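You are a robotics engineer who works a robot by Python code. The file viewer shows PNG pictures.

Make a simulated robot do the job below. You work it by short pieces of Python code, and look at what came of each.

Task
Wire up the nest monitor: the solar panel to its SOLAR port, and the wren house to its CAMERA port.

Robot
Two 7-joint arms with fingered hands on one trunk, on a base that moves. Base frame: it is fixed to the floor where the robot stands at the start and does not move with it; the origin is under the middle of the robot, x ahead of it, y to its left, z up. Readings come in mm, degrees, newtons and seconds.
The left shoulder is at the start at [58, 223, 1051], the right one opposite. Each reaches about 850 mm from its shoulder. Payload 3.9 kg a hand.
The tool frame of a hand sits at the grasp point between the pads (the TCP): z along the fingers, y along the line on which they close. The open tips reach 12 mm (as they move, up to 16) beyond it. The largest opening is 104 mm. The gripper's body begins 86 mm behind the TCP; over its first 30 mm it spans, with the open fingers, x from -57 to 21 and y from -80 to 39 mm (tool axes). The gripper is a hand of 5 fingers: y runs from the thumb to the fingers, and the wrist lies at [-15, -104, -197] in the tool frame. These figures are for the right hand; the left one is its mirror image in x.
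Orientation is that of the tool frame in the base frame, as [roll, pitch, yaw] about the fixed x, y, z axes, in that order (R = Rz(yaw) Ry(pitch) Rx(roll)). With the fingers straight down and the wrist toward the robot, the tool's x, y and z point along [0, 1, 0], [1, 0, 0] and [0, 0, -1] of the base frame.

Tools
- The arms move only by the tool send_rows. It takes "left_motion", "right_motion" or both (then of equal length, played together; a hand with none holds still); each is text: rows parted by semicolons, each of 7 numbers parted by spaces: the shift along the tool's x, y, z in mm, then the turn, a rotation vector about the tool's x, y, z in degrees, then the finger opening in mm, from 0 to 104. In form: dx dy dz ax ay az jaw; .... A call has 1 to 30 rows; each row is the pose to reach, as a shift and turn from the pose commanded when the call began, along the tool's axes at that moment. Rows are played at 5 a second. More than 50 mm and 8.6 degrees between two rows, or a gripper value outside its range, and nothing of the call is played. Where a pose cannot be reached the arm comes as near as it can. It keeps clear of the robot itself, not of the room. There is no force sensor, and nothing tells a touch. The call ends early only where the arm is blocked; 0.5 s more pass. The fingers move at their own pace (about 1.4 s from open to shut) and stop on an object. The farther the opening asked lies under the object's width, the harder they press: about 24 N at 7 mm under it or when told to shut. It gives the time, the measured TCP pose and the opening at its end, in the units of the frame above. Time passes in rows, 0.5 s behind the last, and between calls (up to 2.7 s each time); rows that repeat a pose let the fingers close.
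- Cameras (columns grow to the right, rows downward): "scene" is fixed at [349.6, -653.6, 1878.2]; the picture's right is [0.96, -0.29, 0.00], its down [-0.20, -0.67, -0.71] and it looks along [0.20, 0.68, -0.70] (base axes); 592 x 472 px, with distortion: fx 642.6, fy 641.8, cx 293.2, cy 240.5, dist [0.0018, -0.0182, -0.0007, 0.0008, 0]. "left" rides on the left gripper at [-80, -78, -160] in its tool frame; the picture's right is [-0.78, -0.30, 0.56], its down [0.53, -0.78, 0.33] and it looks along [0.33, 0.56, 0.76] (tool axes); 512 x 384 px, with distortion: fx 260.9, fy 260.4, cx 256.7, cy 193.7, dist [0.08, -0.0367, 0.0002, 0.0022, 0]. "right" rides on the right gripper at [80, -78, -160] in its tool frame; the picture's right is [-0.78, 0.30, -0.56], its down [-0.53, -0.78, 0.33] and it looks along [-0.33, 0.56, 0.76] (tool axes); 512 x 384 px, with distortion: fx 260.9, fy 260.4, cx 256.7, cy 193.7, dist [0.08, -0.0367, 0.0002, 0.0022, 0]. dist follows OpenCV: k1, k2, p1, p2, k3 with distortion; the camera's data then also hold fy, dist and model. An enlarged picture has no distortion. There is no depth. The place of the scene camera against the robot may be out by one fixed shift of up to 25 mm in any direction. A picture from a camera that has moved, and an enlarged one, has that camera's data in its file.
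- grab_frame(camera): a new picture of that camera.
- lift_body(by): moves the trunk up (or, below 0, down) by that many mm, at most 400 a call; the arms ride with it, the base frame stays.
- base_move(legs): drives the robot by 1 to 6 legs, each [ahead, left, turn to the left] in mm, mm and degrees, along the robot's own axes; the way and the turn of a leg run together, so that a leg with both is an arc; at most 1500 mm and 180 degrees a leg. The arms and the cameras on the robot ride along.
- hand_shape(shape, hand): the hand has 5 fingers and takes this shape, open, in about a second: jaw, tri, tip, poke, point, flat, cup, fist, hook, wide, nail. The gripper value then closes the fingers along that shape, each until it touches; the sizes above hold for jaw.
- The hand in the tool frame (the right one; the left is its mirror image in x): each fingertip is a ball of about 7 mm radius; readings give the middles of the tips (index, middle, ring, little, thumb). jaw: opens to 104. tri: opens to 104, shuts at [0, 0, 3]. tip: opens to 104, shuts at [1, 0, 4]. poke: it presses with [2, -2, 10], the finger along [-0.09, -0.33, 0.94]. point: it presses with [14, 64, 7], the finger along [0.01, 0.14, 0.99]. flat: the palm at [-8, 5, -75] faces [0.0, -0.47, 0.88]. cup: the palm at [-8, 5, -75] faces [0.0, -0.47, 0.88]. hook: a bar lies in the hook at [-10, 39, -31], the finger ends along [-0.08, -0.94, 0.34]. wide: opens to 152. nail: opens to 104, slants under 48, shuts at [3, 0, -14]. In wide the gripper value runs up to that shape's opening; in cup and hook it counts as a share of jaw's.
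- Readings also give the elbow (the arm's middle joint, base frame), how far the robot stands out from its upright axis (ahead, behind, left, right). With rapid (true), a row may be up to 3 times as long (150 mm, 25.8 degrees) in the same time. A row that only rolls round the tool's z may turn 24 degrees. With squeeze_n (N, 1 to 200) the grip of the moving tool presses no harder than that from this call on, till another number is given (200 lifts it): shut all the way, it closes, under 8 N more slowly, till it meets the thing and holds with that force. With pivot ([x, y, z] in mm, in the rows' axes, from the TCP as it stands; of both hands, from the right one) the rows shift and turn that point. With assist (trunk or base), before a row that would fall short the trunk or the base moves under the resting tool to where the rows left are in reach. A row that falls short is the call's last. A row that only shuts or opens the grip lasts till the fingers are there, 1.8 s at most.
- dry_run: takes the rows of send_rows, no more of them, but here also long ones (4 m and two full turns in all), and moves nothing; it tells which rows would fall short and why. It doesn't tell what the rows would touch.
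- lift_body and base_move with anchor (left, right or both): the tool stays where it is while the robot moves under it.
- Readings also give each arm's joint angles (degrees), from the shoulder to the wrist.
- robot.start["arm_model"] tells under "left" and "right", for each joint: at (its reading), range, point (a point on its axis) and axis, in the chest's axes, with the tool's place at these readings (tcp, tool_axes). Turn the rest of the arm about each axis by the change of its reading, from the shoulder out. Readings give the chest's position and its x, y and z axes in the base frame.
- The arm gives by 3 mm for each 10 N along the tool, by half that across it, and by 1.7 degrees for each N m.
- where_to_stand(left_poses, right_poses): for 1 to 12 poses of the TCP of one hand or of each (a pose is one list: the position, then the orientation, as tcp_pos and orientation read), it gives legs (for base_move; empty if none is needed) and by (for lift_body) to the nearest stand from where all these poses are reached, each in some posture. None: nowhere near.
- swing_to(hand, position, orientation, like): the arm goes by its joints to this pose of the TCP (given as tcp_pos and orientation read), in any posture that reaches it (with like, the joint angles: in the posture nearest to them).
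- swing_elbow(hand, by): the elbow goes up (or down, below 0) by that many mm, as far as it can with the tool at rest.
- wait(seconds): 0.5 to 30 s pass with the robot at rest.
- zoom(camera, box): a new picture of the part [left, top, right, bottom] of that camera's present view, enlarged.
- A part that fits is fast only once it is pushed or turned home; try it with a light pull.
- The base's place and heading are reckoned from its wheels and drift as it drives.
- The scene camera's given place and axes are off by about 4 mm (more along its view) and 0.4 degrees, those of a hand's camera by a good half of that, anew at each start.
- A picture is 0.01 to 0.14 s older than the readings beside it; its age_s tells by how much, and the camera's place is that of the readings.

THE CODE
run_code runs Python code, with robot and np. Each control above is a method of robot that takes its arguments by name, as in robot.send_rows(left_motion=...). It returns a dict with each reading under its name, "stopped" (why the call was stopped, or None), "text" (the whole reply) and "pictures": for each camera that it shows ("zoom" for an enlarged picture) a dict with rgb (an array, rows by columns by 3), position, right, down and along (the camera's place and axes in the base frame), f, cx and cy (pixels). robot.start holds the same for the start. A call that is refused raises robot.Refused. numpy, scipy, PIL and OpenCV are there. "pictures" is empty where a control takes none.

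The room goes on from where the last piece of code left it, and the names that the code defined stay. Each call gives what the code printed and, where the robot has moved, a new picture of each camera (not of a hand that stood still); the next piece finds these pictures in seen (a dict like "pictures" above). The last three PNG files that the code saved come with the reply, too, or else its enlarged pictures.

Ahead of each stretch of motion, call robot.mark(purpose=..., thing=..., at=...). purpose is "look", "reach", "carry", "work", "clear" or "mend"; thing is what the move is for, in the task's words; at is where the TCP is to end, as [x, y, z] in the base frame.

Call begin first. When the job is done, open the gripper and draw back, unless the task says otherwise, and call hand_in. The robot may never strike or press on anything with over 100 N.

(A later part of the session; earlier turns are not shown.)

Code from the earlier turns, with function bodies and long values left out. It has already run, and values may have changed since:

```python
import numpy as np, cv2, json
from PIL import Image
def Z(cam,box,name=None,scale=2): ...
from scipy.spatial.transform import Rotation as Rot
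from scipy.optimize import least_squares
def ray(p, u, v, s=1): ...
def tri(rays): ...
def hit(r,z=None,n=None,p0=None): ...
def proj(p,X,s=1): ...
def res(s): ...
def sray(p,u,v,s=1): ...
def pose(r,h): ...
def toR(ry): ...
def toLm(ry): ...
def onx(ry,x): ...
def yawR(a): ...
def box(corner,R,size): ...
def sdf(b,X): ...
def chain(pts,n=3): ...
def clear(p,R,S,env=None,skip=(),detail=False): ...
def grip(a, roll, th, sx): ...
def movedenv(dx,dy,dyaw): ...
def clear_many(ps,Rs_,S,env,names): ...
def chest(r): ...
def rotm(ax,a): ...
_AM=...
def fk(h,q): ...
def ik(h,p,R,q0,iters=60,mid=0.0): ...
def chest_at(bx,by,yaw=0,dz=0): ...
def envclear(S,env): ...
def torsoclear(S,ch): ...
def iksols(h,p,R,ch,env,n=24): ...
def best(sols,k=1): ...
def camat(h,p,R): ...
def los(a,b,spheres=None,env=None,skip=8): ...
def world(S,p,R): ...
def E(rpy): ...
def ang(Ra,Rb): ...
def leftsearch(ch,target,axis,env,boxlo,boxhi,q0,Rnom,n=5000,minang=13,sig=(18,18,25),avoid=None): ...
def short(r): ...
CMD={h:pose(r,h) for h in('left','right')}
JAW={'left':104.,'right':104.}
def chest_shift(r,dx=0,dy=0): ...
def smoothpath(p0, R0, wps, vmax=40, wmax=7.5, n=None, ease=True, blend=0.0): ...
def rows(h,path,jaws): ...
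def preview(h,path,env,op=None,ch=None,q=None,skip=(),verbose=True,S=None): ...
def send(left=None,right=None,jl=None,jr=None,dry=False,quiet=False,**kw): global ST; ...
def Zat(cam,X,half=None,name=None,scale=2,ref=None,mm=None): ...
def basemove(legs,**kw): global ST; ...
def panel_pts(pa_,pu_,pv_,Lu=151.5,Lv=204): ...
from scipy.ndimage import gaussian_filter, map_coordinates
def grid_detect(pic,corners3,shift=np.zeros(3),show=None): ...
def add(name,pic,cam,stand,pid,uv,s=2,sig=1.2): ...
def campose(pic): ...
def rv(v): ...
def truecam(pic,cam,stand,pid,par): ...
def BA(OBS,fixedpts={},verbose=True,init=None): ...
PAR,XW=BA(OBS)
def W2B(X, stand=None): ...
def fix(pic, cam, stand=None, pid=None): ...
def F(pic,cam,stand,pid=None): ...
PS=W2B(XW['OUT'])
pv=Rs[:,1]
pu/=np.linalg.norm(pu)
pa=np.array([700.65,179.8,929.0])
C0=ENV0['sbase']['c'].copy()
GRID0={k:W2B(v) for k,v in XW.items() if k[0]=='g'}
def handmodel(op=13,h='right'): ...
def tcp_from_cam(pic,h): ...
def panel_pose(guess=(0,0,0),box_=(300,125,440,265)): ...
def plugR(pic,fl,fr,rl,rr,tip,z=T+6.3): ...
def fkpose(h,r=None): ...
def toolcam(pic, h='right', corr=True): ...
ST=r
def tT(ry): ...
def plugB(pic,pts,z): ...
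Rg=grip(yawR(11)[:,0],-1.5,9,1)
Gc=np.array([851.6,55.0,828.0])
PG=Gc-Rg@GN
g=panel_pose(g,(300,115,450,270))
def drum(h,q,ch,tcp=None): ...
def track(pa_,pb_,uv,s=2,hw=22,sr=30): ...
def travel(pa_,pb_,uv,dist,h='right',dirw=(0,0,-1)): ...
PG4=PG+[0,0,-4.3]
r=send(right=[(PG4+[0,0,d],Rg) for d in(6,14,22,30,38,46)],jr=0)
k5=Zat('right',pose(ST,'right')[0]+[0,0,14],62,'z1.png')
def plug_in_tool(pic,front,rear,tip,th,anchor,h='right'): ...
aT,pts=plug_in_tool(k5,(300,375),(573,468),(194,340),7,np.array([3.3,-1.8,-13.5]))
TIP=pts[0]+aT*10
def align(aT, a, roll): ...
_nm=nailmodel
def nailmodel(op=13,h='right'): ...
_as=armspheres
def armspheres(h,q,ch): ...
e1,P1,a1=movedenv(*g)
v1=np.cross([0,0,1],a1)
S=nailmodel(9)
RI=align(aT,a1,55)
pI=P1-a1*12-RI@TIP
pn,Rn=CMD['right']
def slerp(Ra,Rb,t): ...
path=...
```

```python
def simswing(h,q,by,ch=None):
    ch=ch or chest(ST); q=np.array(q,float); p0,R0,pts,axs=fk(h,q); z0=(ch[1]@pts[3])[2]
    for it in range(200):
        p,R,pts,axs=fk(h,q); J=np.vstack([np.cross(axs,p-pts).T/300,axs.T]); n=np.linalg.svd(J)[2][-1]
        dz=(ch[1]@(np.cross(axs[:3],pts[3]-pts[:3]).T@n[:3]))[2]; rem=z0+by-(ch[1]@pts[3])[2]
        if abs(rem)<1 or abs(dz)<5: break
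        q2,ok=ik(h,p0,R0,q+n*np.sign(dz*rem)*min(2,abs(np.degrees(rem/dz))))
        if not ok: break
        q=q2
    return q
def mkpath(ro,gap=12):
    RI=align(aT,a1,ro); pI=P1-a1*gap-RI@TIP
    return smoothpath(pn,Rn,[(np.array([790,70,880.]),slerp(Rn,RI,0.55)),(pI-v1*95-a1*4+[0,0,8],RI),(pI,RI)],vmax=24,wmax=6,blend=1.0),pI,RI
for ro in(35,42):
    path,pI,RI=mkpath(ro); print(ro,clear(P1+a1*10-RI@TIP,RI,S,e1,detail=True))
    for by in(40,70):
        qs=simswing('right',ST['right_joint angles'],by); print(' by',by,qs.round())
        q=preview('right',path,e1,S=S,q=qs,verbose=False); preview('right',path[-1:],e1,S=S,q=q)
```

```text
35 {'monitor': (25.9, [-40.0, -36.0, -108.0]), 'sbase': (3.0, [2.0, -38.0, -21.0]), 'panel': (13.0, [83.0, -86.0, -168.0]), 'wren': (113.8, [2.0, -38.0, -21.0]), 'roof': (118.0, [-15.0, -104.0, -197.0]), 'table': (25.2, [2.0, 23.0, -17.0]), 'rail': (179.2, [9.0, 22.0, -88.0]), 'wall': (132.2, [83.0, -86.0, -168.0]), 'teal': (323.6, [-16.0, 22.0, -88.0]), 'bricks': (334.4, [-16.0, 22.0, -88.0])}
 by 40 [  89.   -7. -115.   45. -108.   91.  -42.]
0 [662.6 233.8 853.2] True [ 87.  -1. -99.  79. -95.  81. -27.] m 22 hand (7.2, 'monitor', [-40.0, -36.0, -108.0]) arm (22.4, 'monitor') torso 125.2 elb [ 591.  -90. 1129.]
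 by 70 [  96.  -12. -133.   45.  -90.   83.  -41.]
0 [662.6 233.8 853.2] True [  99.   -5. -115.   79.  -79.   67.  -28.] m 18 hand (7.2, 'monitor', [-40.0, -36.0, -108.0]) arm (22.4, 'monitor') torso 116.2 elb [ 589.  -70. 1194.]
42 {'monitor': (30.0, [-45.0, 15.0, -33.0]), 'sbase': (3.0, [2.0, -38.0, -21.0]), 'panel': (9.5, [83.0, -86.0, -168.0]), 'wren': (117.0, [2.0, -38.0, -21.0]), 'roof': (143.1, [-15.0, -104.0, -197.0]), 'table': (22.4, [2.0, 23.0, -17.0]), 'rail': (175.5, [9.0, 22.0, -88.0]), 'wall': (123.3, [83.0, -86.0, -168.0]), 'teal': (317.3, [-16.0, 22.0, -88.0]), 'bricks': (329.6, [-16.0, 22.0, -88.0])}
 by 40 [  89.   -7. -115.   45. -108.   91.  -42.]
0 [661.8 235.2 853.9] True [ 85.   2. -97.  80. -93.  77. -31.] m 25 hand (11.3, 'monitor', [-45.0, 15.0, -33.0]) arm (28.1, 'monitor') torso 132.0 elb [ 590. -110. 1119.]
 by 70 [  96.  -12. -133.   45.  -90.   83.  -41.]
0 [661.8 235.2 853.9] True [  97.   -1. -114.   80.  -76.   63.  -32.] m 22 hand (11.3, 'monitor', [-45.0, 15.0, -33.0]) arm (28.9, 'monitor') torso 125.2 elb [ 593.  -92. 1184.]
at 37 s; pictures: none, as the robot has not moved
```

```python
path,pI,RI=mkpath(42)
r=robot.swing_elbow(hand='right',by=40); ST=r; print(r['right_joint angles'],r['right_elbow'],r['right_tcp_pos'],r['right_opening'])
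def check(h,path,env,S,minh=5,mina=8,skip=()):
    ch=chest(ST); q=np.array(ST[h+'_joint angles']); wh=(1e9,);wa=(1e9,);wm=1e9;wt=1e9;allok=True
    for i,(p,R) in enumerate(path):
        q,ok=ik(h,ch[1].T@(p-ch[0]),ch[1].T@R,q); allok&=ok
        A,Pj=armspheres(h,q,ch); c=clear(p,R,S,env,skip); ca=envclear(A,env)
        if c[0]<wh[0]: wh=c+(i,)
        if ca[0]<wa[0]: wa=ca+(i,)
        wm=min(wm,np.min(np.minimum(q-_AM[h]['rg'][:,0],_AM[h]['rg'][:,1]-q))); wt=min(wt,torsoclear(A[2:],ch))
    good=allok and wh[0]>=minh and wa[0]>=mina
    print('check',h,good,'n',len(path),'ik',allok,'hand',wh,'arm',wa,'margin',round(wm),'torso',wt,'q_end',q.round(),'elbow',Pj[3].round()); return good
if check('right',path,e1,S):
    r=send(right=path); print(r['right_fingertips'])
    m1=Zat('left',P1-a1*12,43,'z1.png'); m2=Zat('right',P1-a1*15,50,'z2.png'); m3=Zat('scene',P1-a1*12,50,'z3.png')
```

```text
[87.9, -6.9, -111.1, 45.0, -112.5, 92.9, -42.8] [586.9, -61.3, 1137.3] [852.0, 54.2, 855.7] 7.4
check right True n 15 ik True hand (11.3, 'monitor', [-45.0, 15.0, -33.0], 14) arm (22.8, 'monitor', 14) margin 18 torso 118.6 q_end [ 82.   2. -94.  79. -96.  80. -31.] elbow [ 588. -111. 1106.]
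right t 41.4 pos [662.2 233.6 853.8] err [ 0.4 -1.6 -0.1] ang err [0.  0.1 0.1] open 7.4 q [80.1, 2.6, -91.6, 79.7, -97.9, 81.5, -31.2] elbow [585.0, -116.0, 1097.4]
["right joints allow a turn about the tool's z of: [310.0, -240.0]"]
[[3.2, 9.6, -12.8], [-9.1, -2.9, -53.5], [-25.9, -6.2, -63.2], [-35.2, -6.6, -66.8], [3.5, -13.2, -15.1]]
at 46 s; pictures: scene, right, z1.png, z2.png, z3.png
```

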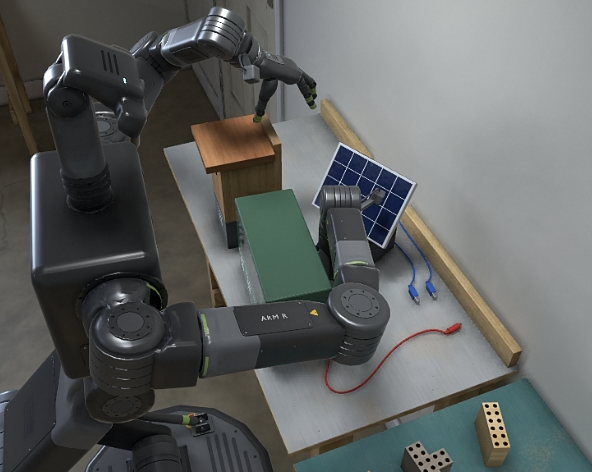

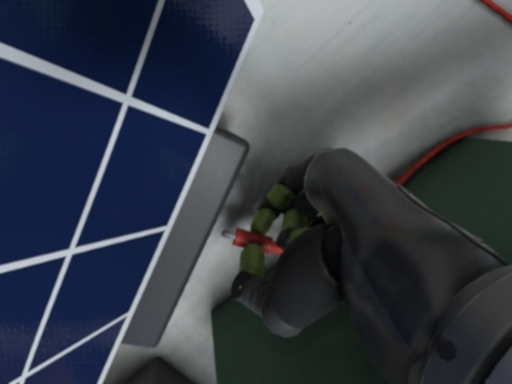

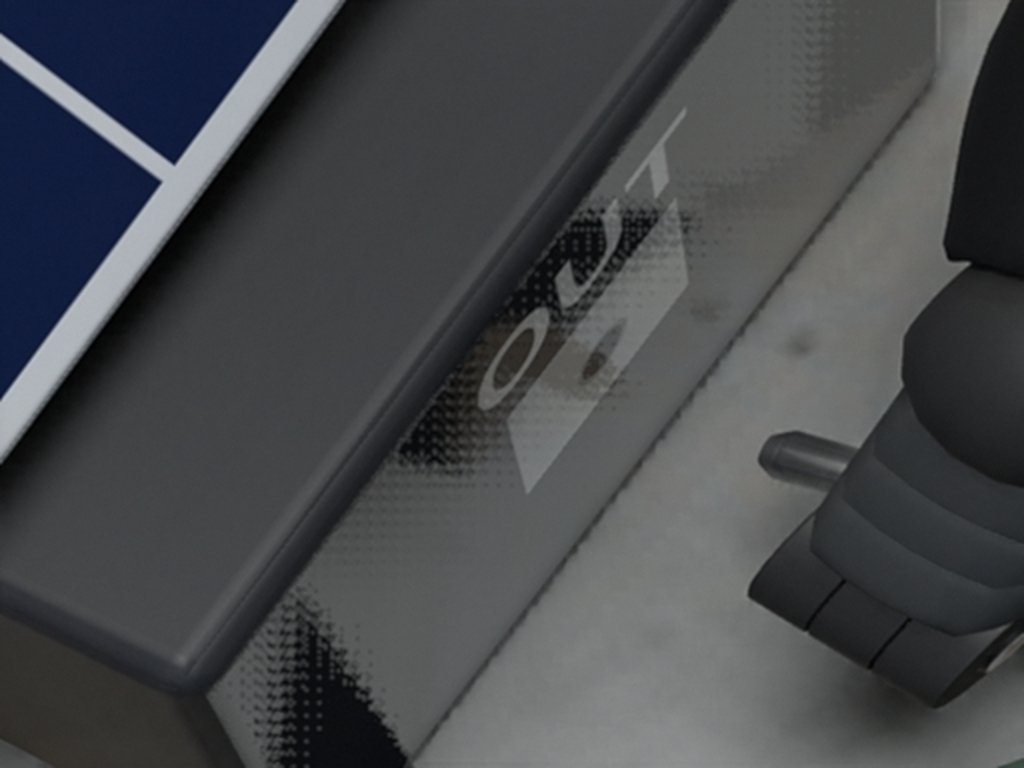

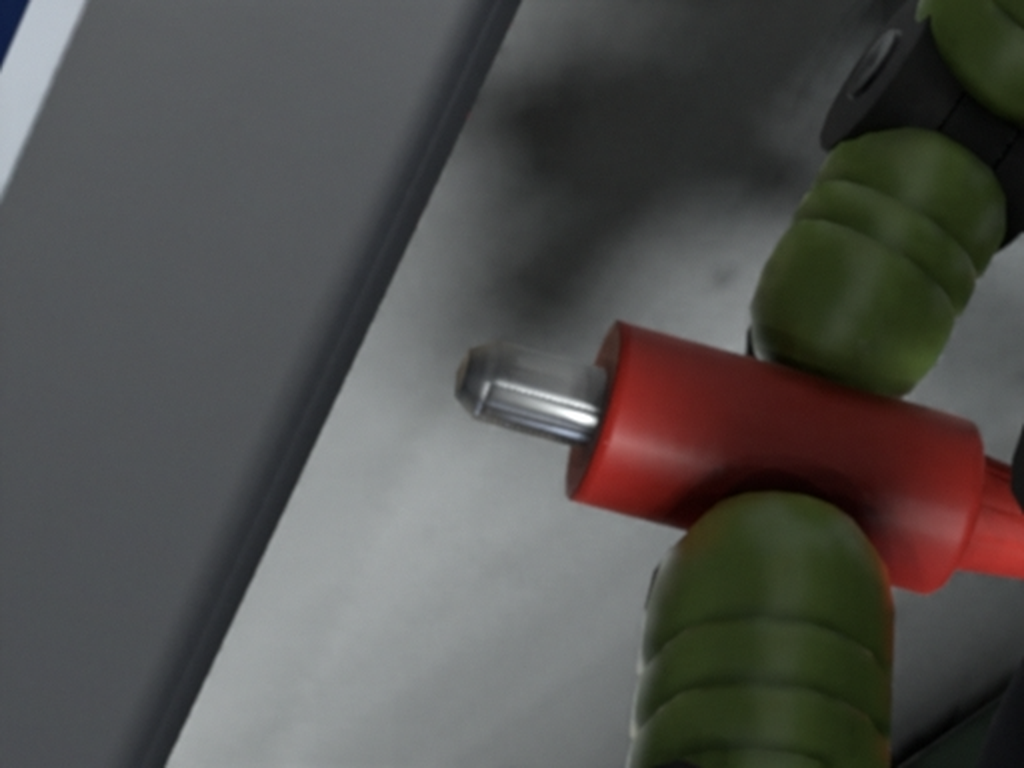

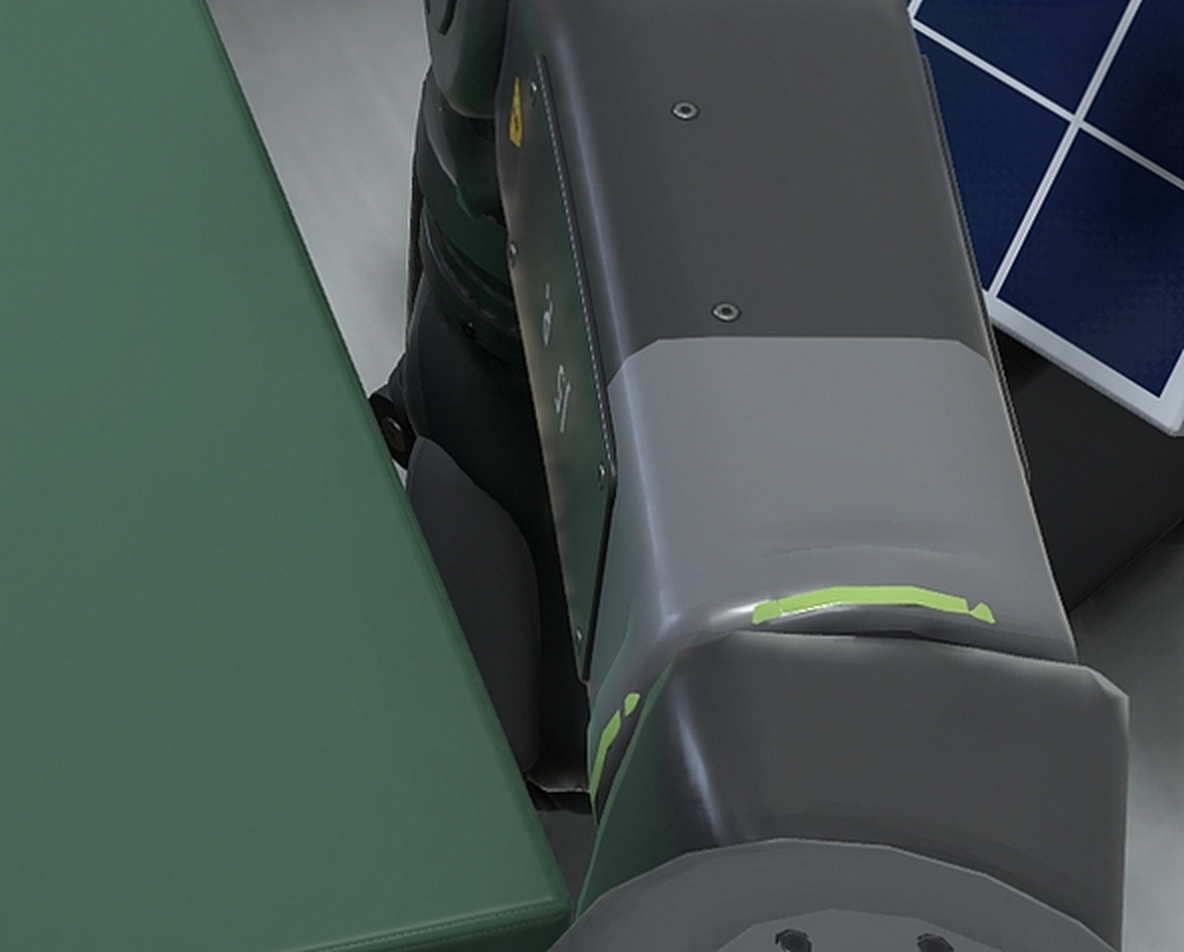

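```python
np.set_printoptions(precision=2,suppress=True,linewidth=170)
gr=Z('right',[0,60,270,290],'z1.png'); gl=Z('left',[290,10,512,250],'z2.png')
def mvpt(X,g): return C0+(np.atleast_2d(X)-C0)@yawR(g[2]).T+[g[0],g[1],0]
GR=fix(gr,'right'); GL=fix(gl,'left')
dl=grid_detect(GL,mvpt(panel_pts(pa,pu,pv,150,200),g)); print(len(dl))
for k in('g11','g12','g13','g21'): print(k,proj(GR,mvpt(GRID0[k],g),2))
M1=fix(m1,'left'); print('port in left',proj(M1,mvpt([PS,W2B(XW['OUTtl']),W2B(XW['OUTbr'])],g),2))
for k,v in dl.items(): print(k,(v-proj(GL,mvpt(GRID0['g%d%d'%k],g))[0]))
```

```text
12
g11 [[467.03 148.28]]
g12 [[278.45 648.46]]
g13 [[ 125.01 1055.3 ]]
g21 [[-506.75 -238.93]]
port in left [[599.72 354.79]
 [501.61 424.88]
 [684.41 285.5 ]]
(1, 1) [ 0.85 -0.88]
(1, 2) [ 0.78 -0.89]
(1, 3) [ 0.68 -0.84]
(1, 4) [ 0.58 -0.77]
(2, 1) [ 0.96 -0.96]
(2, 2) [ 0.87 -0.93]
(2, 3) [ 0.78 -0.91]
(2, 4) [ 0.66 -0.88]
(3, 1) [ 1.12 -1.09]
(3, 2) [ 0.97 -1.09]
(3, 3) [ 0.85 -0.98]
(3, 4) [ 0.8  -0.98]
at 47 s; pictures: z1.png, z2.png
```

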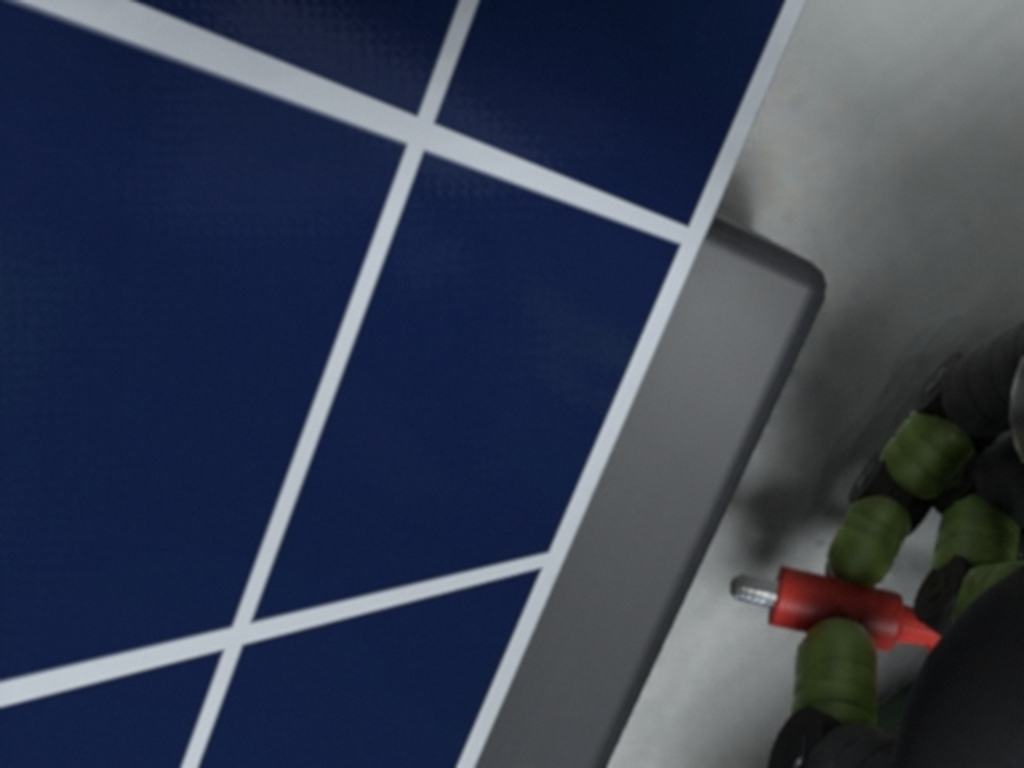

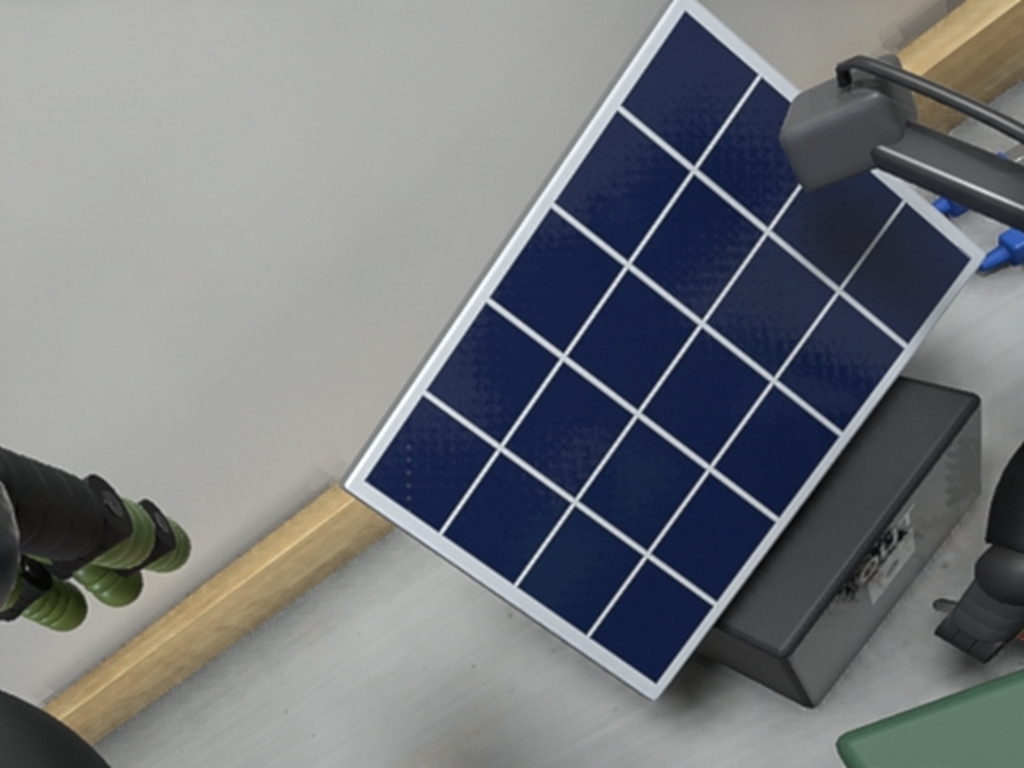

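```python
def applyc(pic,d):
    c,C=campose(pic); C=C@rv(d[3:]); o=dict(pic); o.update(position=c+d[:3],right=C[:,0],down=C[:,1],along=C[:,2]); return o
def pnp(obs,sp=4,sr=0.25):
    # obs: (pic,X,uv,scale,sigma)
    def fun(d): return np.r_[np.concatenate([(proj(applyc(p,d),X,s)[0]-uv)/sg for p,X,uv,s,sg in obs]),d[:3]/sp,d[3:]/sr]
    s=least_squares(fun,np.zeros(6)); print('corr',s.x,'res',s.fun[:-6].round(1)); return s.x
pu1=yawR(g[2])@pu
G11,G12=[mvpt(GRID0[k],g)[0] for k in('g11','g12')]
pitch=np.linalg.norm(GRID0['g31']-GRID0['g11'])/2; print(pitch)
M2=fix(m2,'right')
dR=pnp([(GR,G11,(422,134),2,1.5),(GR,G12,(238,636),2,1.5),(GR,G11-pu1*(pitch-1),(684,236),2,2.5),(GR,G12-pu1*(pitch-1),(545,561),2,2.5)])
dL=pnp([(GL,mvpt(GRID0['g%d%d'%k],g)[0],v,1,0.3) for k,v in dl.items()]+[(M1,P1,(603,349),2,1.5),(M1,mvpt(W2B(XW['OUTbr']),g)[0],(689,281),2,2)])
M1c=applyc(M1,dL); M2c=applyc(M2,dR)
tip,res=tri([ray(M1c,763,452,2),ray(M2c,460,378,2)]); FR=np.stack([a1,v1,[0,0,1]],1)
print('tip rel port (axial,left,up)',(tip-P1)@FR,res)
print('expected from hand',(CMD['right'][0]+CMD['right'][1]@TIP-P1)@FR)
```

```text
35.2184367156213
corr [-2.21 -1.76  0.93 -0.01  0.06  0.02] res [-0.1  0.  -0.1 -0.1  0.3  0.1  0.1 -0. ]
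corr [-0.    0.72  0.15 -0.09  0.04 -0.05] res [ 0.2  0.   0.1  0.1  0.1 -0.   0.2 -0.3  0.1 -0.   0.  -0.  -0.  -0.   0.1 -0.1 -0.2  0.1 -0.1  0.2 -0.1 -0.1 -0.2  0.   0.3  0.3 -0.5 -0.3]
tip rel port (axial,left,up) [-16.17   2.91  -3.66] [0.0, 0.0]
expected from hand [-12.  -0.   0.]
at 47 s; pictures: none, as the robot has not moved
```

```python
from scipy.spatial import ConvexHull
from skimage import measure
```

```text
Traceback (most recent call last):
  File "code60", line 3, in <module>
    from skimage import measure
ModuleNotFoundError: No module named 'skimage'
at 47 s; pictures: none, as the robot has not moved
```

```python
from scipy.spatial import ConvexHull
def frame_from(a):
    a=a/np.linalg.norm(a); v=np.cross([0,0,1.],a); v/=np.linalg.norm(v); return np.stack([a,v,np.cross(a,v)],1)
ph=np.linspace(0,2*np.pi,72,endpoint=False)
def ring(x,r): return np.c_[np.full(72,x),r*np.cos(ph),r*np.sin(ph)]
def hulldist(P2,Q):
    h=ConvexHull(P2); return (Q@h.equations[:,:2].T+h.equations[:,2]).max(1)
def snap(pic,P2,chan,s=2,rng_=10,keep=None,n=60,thr=12):
    # edge points near the hull of P2 (scaled coords), strongest fall of chan going outward
    h=ConvexHull(P2); V=P2[h.vertices]; V=np.vstack([V,V[:1]]); L=np.r_[0,np.cumsum(np.linalg.norm(np.diff(V,axis=0),axis=1))]
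    out=[]; c=V.mean(0)
    for t in np.linspace(0,L[-1],n,endpoint=False):
        i=np.searchsorted(L,t,side='right')-1; d=(V[i+1]-V[i])/(L[i+1]-L[i]); p=V[i]+d*(t-L[i]); nn=np.array([d[1],-d[0]]); nn*=np.sign(nn@(p-c))
        if keep and not keep(p): continue
        o=np.arange(-rng_,rng_+.1,0.5); q=(p+np.outer(o,nn)+0.5)/s-0.5
        if q.min()<1 or q[:,0].max()>chan.shape[1]-2 or q[:,1].max()>chan.shape[0]-2: continue
        pr=map_coordinates(chan,[q[:,1],q[:,0]],order=1); gd=-np.gradient(gaussian_filter(pr,2))
        if pr[:6].mean()-pr[-6:].mean()<thr: continue
        out.append(p+nn*o[gd.argmax()])
    return np.array(out)
def redchan(pic): x=pic['rgb'].astype(float); return x[:,:,0]-(x[:,:,1]+x[:,:,2])/2
def RBODY(dia=13,L=26): r=dia/2; return np.vstack([ring(-10,r-.3),ring(-10.3,r),ring(-10-L+.8,r),ring(-10-L,r-.8)])
def fit_red(pic,tip,a0,keep,extra=None):
    x=np.r_[np.degrees(np.arctan2(a0[1],a0[0])),np.degrees(np.arcsin(a0[2])),13,26,10,0,0]
    def geo(x):
        a=Rot.from_euler('zy',[0,0]).apply([np.cos(np.radians(x[1]))*np.cos(np.radians(x[0])),np.cos(np.radians(x[1]))*np.sin(np.radians(x[0])),np.sin(np.radians(x[1]))])
        Fm=frame_from(a); return a,tip+(RBODY(x[2],x[3])+[10-x[4],x[5],x[6]])@Fm.T
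    ch_=redchan(pic)
    for rr in(22,12,8):
        Q=snap(pic,proj(pic,geo(x)[1],2),ch_,rng_=rr,keep=keep,n=110)
        fun=lambda x:np.r_[hulldist(proj(pic,geo(x)[1],2),Q)/1.5,(x[2]-13)/.3,(x[3]-26)/.4,(x[4]-10)/.5,x[5]/.2,x[6]/.2]
        s=least_squares(fun,x,loss='soft_l1'); x=s.x
    print('yaw,pitch,dia,len,pin',x,'n',len(Q),'rms',np.sqrt((s.fun[:-5]**2).mean()).round(2),'sd',np.sqrt(np.diag(np.linalg.inv(s.jac.T@s.jac)))[:2])
    im=np.array(Image.fromarray(pic['rgb']).resize((pic['rgb'].shape[1]*2,pic['rgb'].shape[0]*2),Image.LANCZOS))
    for u in proj(pic,geo(x)[1],2): cv2.circle(im,(int(u[0]),int(u[1])),1,(255,255,0),-1)
    for u in Q: cv2.circle(im,(int(u[0]),int(u[1])),2,(0,255,255),-1)
    Image.fromarray(im).save('z1.png'); return geo(x)[0]
pc,Rc=tcp_from_cam(M2c,'right'); pin=pc+Rc@np.array([3.3,-1.8,-13.5]); print((tip-pin)@FR)
keep=lambda p: not(685<p[0]<895 and p[1]>480) and not(p[0]>955 and 450<p[1]<580) and not (p[0]<605 and 355<p[1]<455)
a_now=fit_red(M2c,tip,(a1+0.08*v1+[0,0,-0.1])/1.008,keep); print(a_now@FR)
print('pin dir in left',[ (hit(ray(M1c,*u,2),tip[2]+dz)-P1)@FR for u,dz in(((763,452),0),((845,468),1))])
```

```text
[23.7   6.02 -3.77]
yaw,pitch,dia,len,pin [ 39.99 -15.67  11.85  24.43   9.65  -0.36  -0.12] n 71 rms 1.06 sd [0.82 1.88]
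[ 0.95  0.17 -0.27]
pin dir in left [array([-16.2 ,   2.88,  -3.66]), array([-22.84,   1.65,  -2.66])]
at 47 s; pictures: z1.png
```

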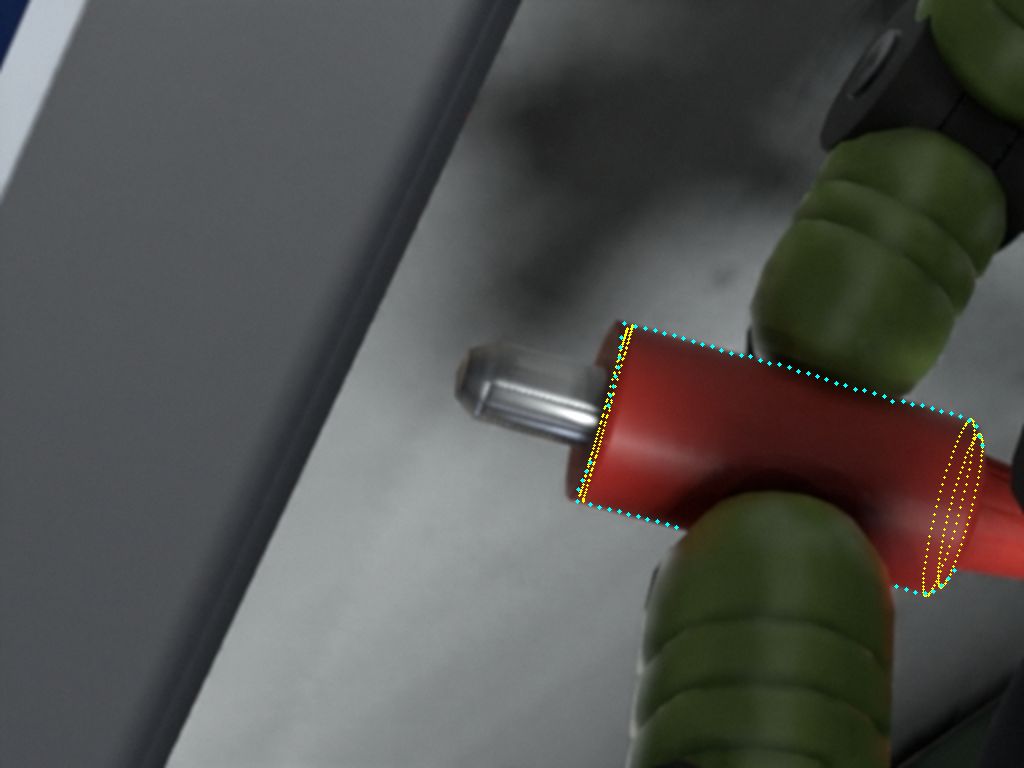

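```python
m4=Zat('right',tip-a_now*12,43); M4=applyc(fix(m4,'right'),dR)
def crop(pic,X,hw,name,k=5,gamma=0.7):
    u,v=proj(pic,X)[0] if len(X)==3 else X; u0,v0=max(int(u-hw),0),max(int(v-hw*.75),0)
    c=pic['rgb'][v0:v0+int(hw*1.5),u0:u0+2*hw]; c=(255*(c/255.)**gamma).astype(np.uint8)
    Image.fromarray(c).resize((c.shape[1]*k,c.shape[0]*k),Image.BICUBIC).save(name)
    o=dict(pic); o.update(cx=(pic['cx']-u0+0.5)*k-0.5,cy=(pic['cy']-v0+0.5)*k-0.5,f=pic['f']*k,rgb=np.array(Image.open(name))); return o
c4=crop(M4,tip-a_now*17,180,'z1.png',k=3)
```

```text
at 47 s; pictures: z1.png
```

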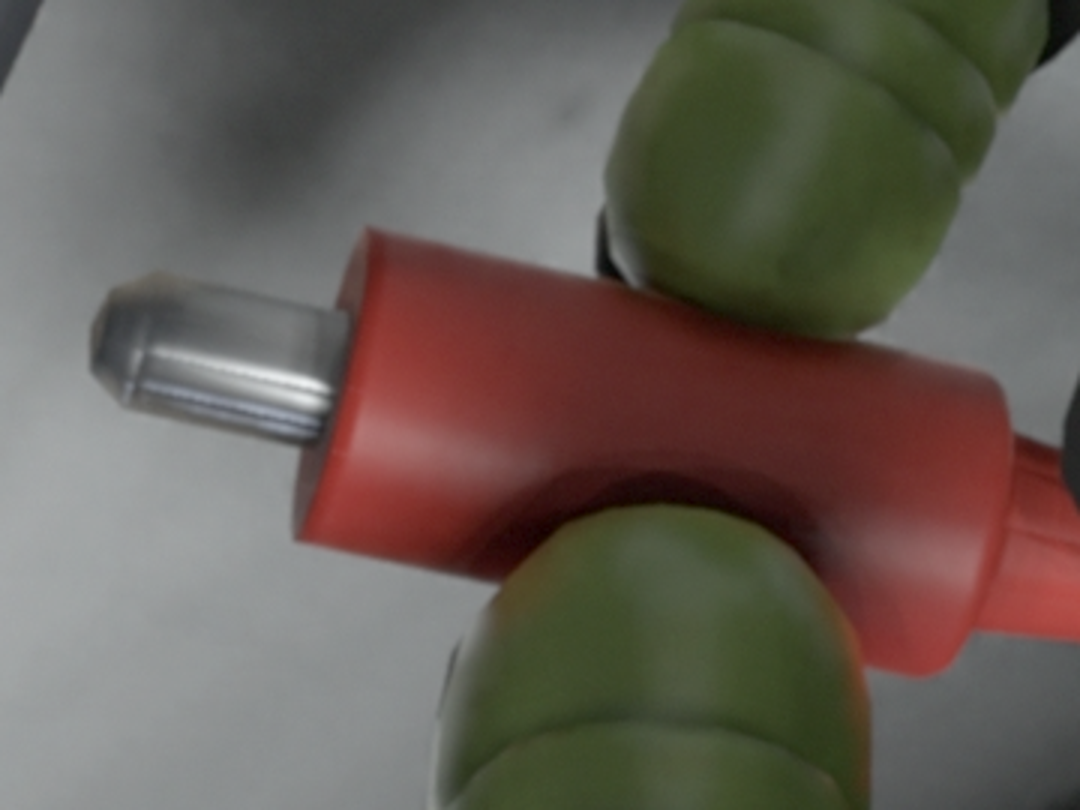

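```python
def axis_from(pic,front,rear,tilt,s=1):
    # tilt>0: the front face is turned toward the camera
    o,df=ray(pic,*front,s); _,dr=ray(pic,*rear,s); e=df-dr; e-=(e@df)*df; e/=np.linalg.norm(e)
    return e*np.cos(np.radians(tilt))-df*np.sin(np.radians(tilt))
a_now=axis_from(c4,(334.5,384.5),(963,525),6.3); print(a_now@FR,np.degrees(np.arcsin(a_now@FR))[1:])
tip,res=tri([ray(M1c,763,452,2),ray(c4,96,331)]); print((tip-P1)@FR,res)
for nm,uv,al in(('front',(334.5,384.5),None),('rear',(963,525),None)):
    X,_=tri([ray(c4,*uv),(tip,a_now)]); print(nm,(X-tip)@a_now)
pc,Rc=tcp_from_cam(M2c,'right'); print('axis in tool',Rc.T@a_now,'tip in tool',Rc.T@(tip-pc), 'closest to pinch',Rc.T@(tip-a_now*24.5-pc))
for ro in(42,48,54):
    R=align(Rc.T@a_now,a1,ro); Tt=Rc.T@(tip-pc); print(ro,ang(R,Rc).round(1),clear(P1-a1*5-R@Tt,R,S,e1),clear(P1+a1*10-R@Tt,R,S,e1))
```

```text
[ 0.97  0.17 -0.15] [ 9.86 -8.61]
[-16.22   3.71  -1.74] [0.4, 0.4]
front -8.776486835335616
rear -33.6664163116118
axis in tool [ 0.92 -0.18  0.34] tip in tool [25.2  -9.26 -4.88] closest to pinch [  2.54  -4.89 -13.11]
42 13.1 (-1.8, 'monitor', [-15.0, -72.0, -154.0]) (2.2, 'sbase', [2.0, -38.0, -21.0])
48 14.5 (5.7, 'monitor', [-40.0, -36.0, -108.0]) (2.2, 'sbase', [2.0, -38.0, -21.0])
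54 17.9 (10.0, 'monitor', [-40.0, -36.0, -108.0]) (2.2, 'sbase', [2.0, -38.0, -21.0])
at 47 s; pictures: none, as the robot has not moved
```

```python
for n,p in dict(m2=m2,gr=gr,m4=m4,m1=m1,gl=gl).items(): print(n,p['position'],p['along'].round(4).tolist(),p['f'],p['cx'],p['cy'])
m1b=Zat('left',P1-a1*12,43); M1b=applyc(fix(m1b,'left'),dL); print(m1b['position'])
c1=crop(M1b,P1-a1*11,110,'z1.png',k=5)
print(proj(M2c,tip,2),proj(M4,tip,2),proj(applyc(GR,dR),tip,2))
```

```text
m2 [ 758.3  213.8 1022.1] [-0.3692, -0.0132, -0.9292] 1341.3 407.7 -11.6
gr [ 758.3  213.8 1022.1] [-0.3691, -0.0132, -0.9292] 441.2 424.9 222.4
m4 [ 758.3  213.8 1022.1] [-0.3691, -0.0132, -0.9292] 1557.4 337.5 -83.3
m1 [ 548.7  309.9 1280.2] [0.5709, 0.4439, -0.6907] 1608.5 -1001.5 208.1
gl [ 548.7  309.8 1280.2] [0.5709, 0.4439, -0.6907] 426.7 100.8 292.1
[ 548.7  309.8 1280.2]
[[459.27 401.54]] [[261.68 326.51]] [[733.07 584.85]]
at 47 s; pictures: z1.png
```

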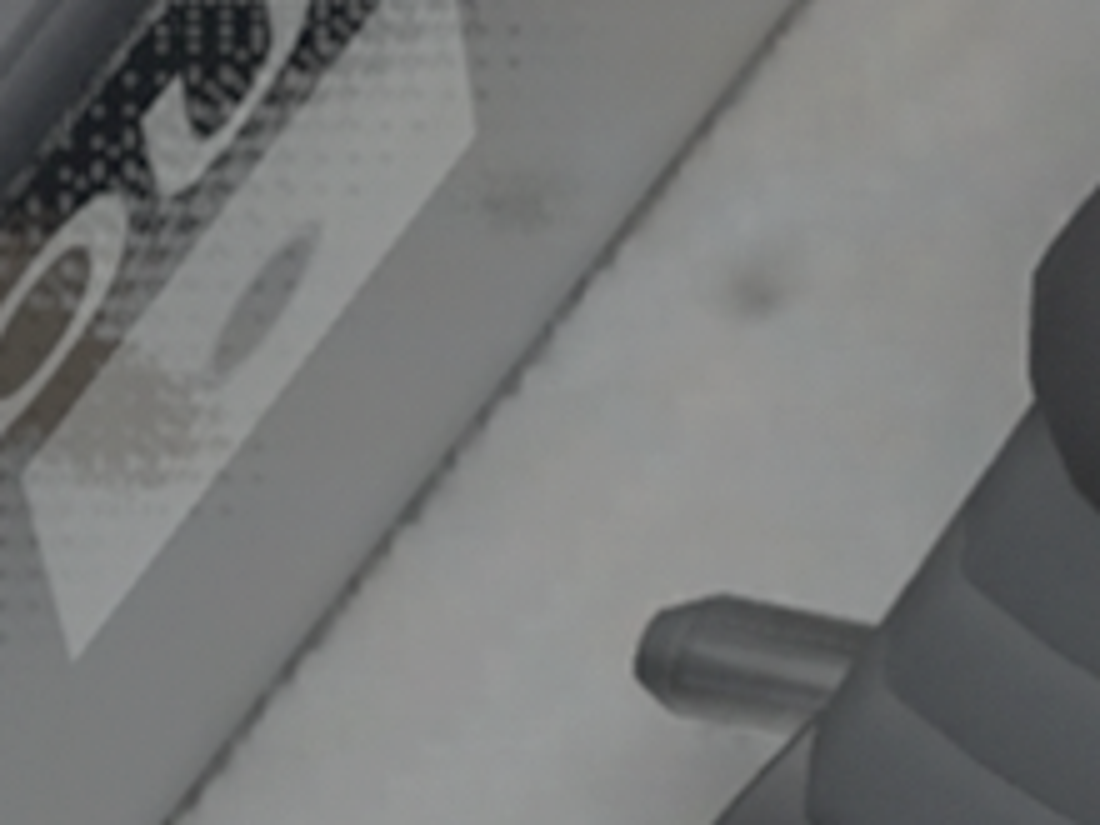

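```python
rr=robot.grab_frame(camera='right'); print(rr.get('right_fingertips'),rr.get('right_opening'),rr.get('time_s'))
m5=Zat('right',tip-a_now*12,43); M5=applyc(fix(m5,'right'),dR)
c5=crop(M5,tip-a_now*17,180,'z2.png',k=3)
tip,res=tri([ray(c1,648,655),ray(c4,96,331)]); print((tip-P1)@FR,res)
print('port',proj(c1,P1),'tip in tool',Rc.T@(tip-pc),'pinch',Rc.T@(tip-a_now*24.5-pc))
m1c=Zat('left',P1-a1*20,43,'z1.png')
```

```text
None None None
[-17.34   6.    -6.75] [0.0, 0.0]
port [[262.75 301.64]] tip in tool [23.78 -7.34  0.21] pinch [ 1.12 -2.97 -8.02]
at 47 s; pictures: z2.png, z1.png
```

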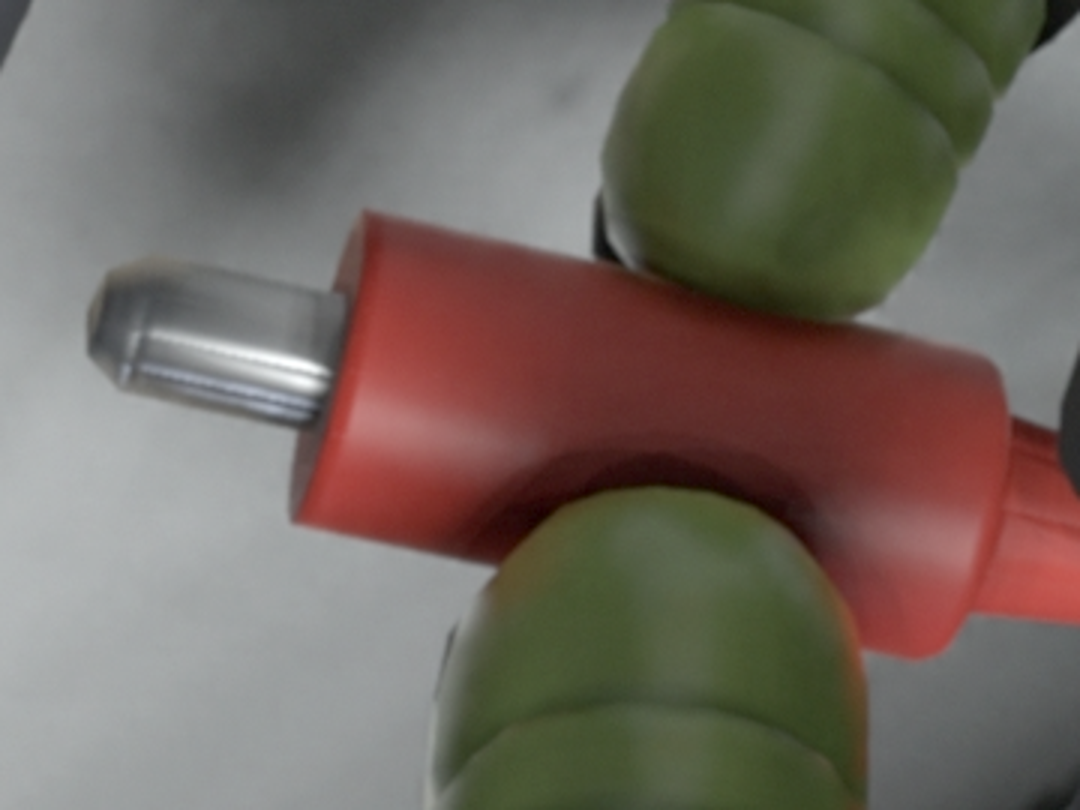

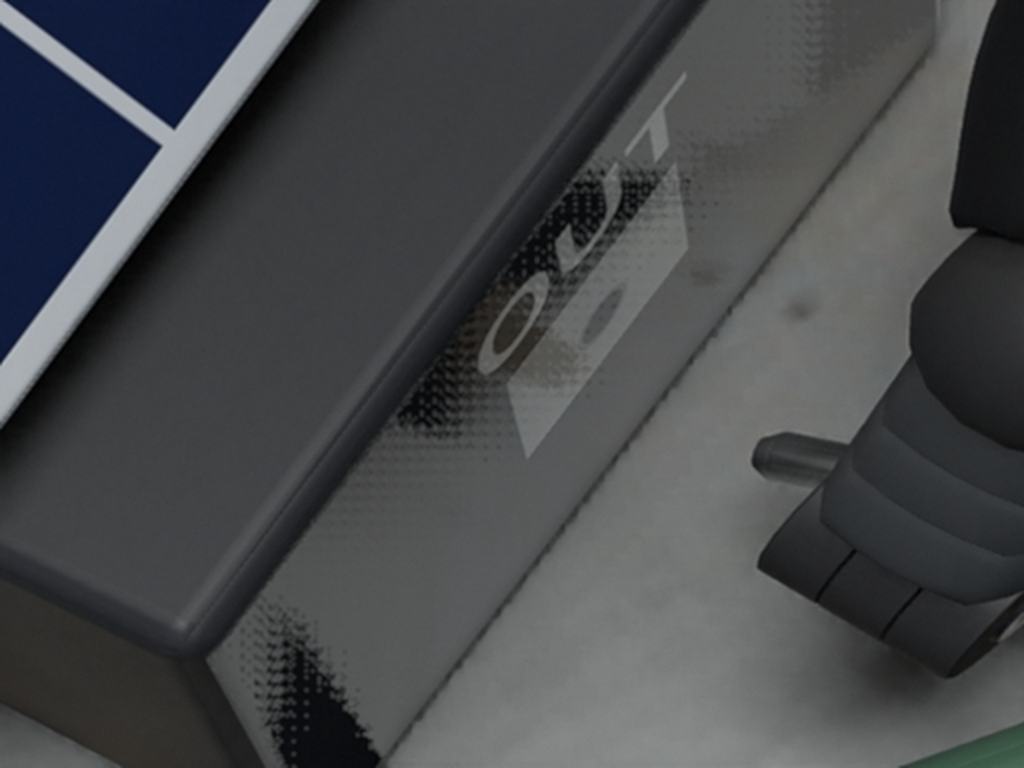

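```python
def tips_now(h='right'):
    out=[]
    for k in range(6):
        off=np.array([k*0.17,k*0.37,k*0.59])
        d=robot.dry_run(**{h+'_motion':'%.2f %.2f %.2f 0 0 0 %g'%(*off,JAW[h])})
        P=np.array(d[h+' fingertips at the last pose, as now bent (base frame)']); p,R=CMD[h]; out.append((P-p)@R-off)
    return np.mean(out,0)
print(tips_now(), ST['right_fingertips'])
```

```text
[[  3.8    9.54 -14.04]
 [ -9.34  -3.54 -55.04]
 [-25.52  -5.7  -63.01]
 [-36.52  -6.61 -67.97]
 [  1.36 -13.68 -16.01]] [[3.2, 9.6, -12.8], [-9.1, -2.9, -53.5], [-25.9, -6.2, -63.2], [-35.2, -6.6, -66.8], [3.5, -13.2, -15.1]]
at 47 s; pictures: scene
```

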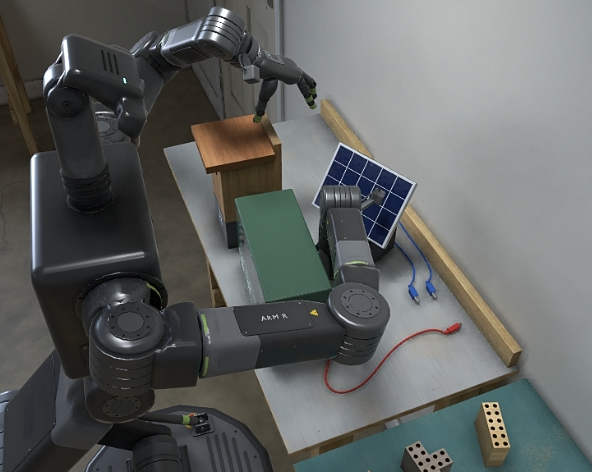

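```python
Tt=Rc.T@(tip-pc); aT=Rc.T@a_now
DEL=CMD['right'][0]-pc; DR=CMD['right'][1]@Rc.T; print(DEL,np.degrees(Rot.from_matrix(DR).as_rotvec()))
for ro in(50,54,58):
    R=align(aT,a1,ro); print(ro,clear(P1-a1*7-R@Tt,R,S,e1,detail=True))
R=align(aT,a1,55); p=P1-a1*6.5-R@Tt
path=smoothpath(*CMD['right'],[(p+DEL,DR@R)],vmax=10,wmax=4)
if check('right',[(a-DEL,b) for a,b in path],e1,S,minh=4):
    r=send(right=path,squeeze_n=10); print(r['right_fingertips'])
```

```text
[ 1.11  1.74 -2.14] [-0.03 -0.3  -0.24]
50 {'monitor': (7.0, [-40.0, -36.0, -108.0]), 'sbase': (19.3, [2.0, -38.0, -21.0]), 'panel': (47.1, [2.0, -39.0, -31.0]), 'wren': (125.9, [2.0, -38.0, -21.0]), 'roof': (173.7, [-15.0, -72.0, -154.0]), 'table': (19.9, [3.0, 39.0, -36.0]), 'rail': (200.6, [83.0, -86.0, -168.0]), 'wall': (153.7, [83.0, -86.0, -168.0]), 'teal': (301.3, [-16.0, 22.0, -88.0]), 'bricks': (311.1, [-15.0, -104.0, -197.0])}
54 {'monitor': (10.0, [-40.0, -36.0, -108.0]), 'sbase': (19.3, [2.0, -38.0, -21.0]), 'panel': (47.0, [2.0, -38.0, -21.0]), 'wren': (128.4, [2.0, -38.0, -21.0]), 'roof': (183.9, [-15.0, -72.0, -154.0]), 'table': (16.8, [3.0, 39.0, -36.0]), 'rail': (192.0, [83.0, -86.0, -168.0]), 'wall': (148.8, [83.0, -86.0, -168.0]), 'teal': (298.8, [-16.0, 22.0, -88.0]), 'bricks': (297.9, [-15.0, -104.0, -197.0])}
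58 {'monitor': (11.8, [-45.0, 15.0, -33.0]), 'sbase': (19.3, [2.0, -38.0, -21.0]), 'panel': (46.4, [83.0, -86.0, -168.0]), 'wren': (131.0, [2.0, -38.0, -21.0]), 'roof': (194.0, [-15.0, -72.0, -154.0]), 'table': (13.8, [3.0, 39.0, -36.0]), 'rail': (182.9, [83.0, -86.0, -168.0]), 'wall': (144.1, [83.0, -86.0, -168.0]), 'teal': (296.6, [-16.0, 22.0, -88.0]), 'bricks': (284.6, [-15.0, -104.0, -197.0])}
check right False n 6 ik True hand (10.4, 'monitor', [-45.0, 15.0, -33.0], 0) arm (0.4, 'monitor', 5) margin 27 torso 133.1 q_end [  74.   11.  -88.   88. -102.   68.  -23.] elbow [ 574. -161. 1071.]
at 47 s; pictures: none, as the robot has not moved
```

```python
qs=simswing('right',ST['right_joint angles'],50); q=preview('right',[(a-DEL,b) for a,b in path[-1:]],e1,S=S,q=qs)
r=robot.swing_elbow(hand='right',by=50); ST=r; print(r['right_joint angles'],r['right_elbow'],r['right_tcp_pos'],r['right_opening'],r['right_fingertips'])
if check('right',[(a-DEL,b) for a,b in path],e1,S,minh=4,mina=6):
    r=send(right=path,squeeze_n=10); print(r['right_fingertips'])
```

```text
0 [671.16 239.31 860.11] True [  85.   10. -102.   88.  -91.   57.  -21.] m 33 hand (10.4, 'monitor', [-40.0, -36.0, -108.0]) arm (15.3, 'monitor') torso 150.7 elb [ 587. -156. 1127.]
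[89.2, 1.5, -103.2, 80.0, -87.1, 72.0, -30.6] [592.3, -108.0, 1143.3] [662.1, 233.8, 853.9] 6.4 [[3.7, 9.2, -12.8], [-7.8, -4.0, -55.1], [-25.2, -5.6, -63.1], [-36.4, -6.1, -68.9], [2.6, -13.2, -15.3]]
check right True n 6 ik True hand (10.4, 'monitor', [-45.0, 15.0, -33.0], 0) arm (15.4, 'monitor', 5) margin 25 torso 133.9 q_end [  85.   10. -101.   88.  -92.   58.  -21.] elbow [ 588. -158. 1121.]
right t 49.0 pos [673.1 237.8 858.7] err [ 0.83 -3.25  0.73] ang err [-0.18 -0.18 -0.01] open 5.9 q [84.8, 10.4, -100.6, 88.2, -92.6, 58.1, -20.5] elbow [587.4, -158.2, 1120.1]
["right joints allow a turn about the tool's z of: [360.0, -70.0]"]
[[3.7, 9.2, -12.8], [-8.0, -3.0, -58.0], [-24.8, -3.9, -64.5], [-37.0, -4.9, -70.4], [2.0, -13.6, -16.6]]
at 49 s; pictures: scene, right
```

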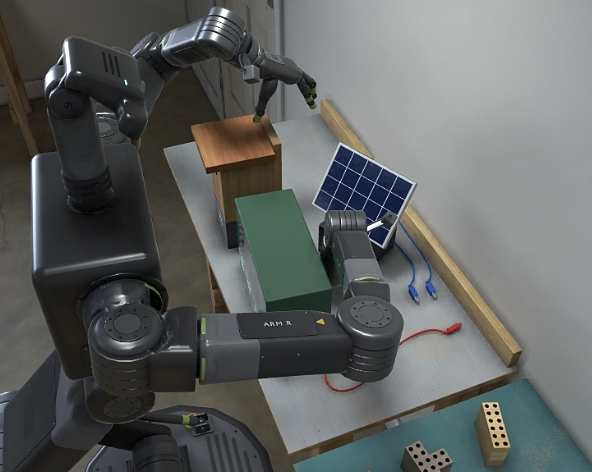

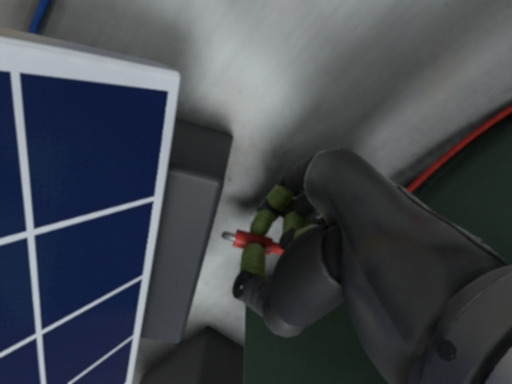

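```python
gr=Z('right',[0,110,290,384],'z3.png'); GR=fix(gr,'right')
m1=Zat('left',P1-a1*10,43); m2=Zat('right',P1-a1*20,43)
M1c=applyc(fix(m1,'left'),dL); c1=crop(M1c,P1-a1*6,110,'z1.png',k=5)
M2=fix(m2,'right'); c2=crop(M2,P1-a1*22+[0,0,2],190,'z2.png',k=3)
print(m1['position'],m2['position'],proj(c1,P1))
for k in('g11','g12','g13'): print(k,proj(GR,mvpt(GRID0[k],g),2))
```

```text
[ 548.7  309.8 1280.2] [ 758.5  157.5 1013.3] [[399.87 358.31]]
g11 [[125.96 368.52]]
g12 [[144.28 640.72]]
g13 [[156.52 824.08]]
at 55 s; pictures: z3.png, z1.png, z2.png
```

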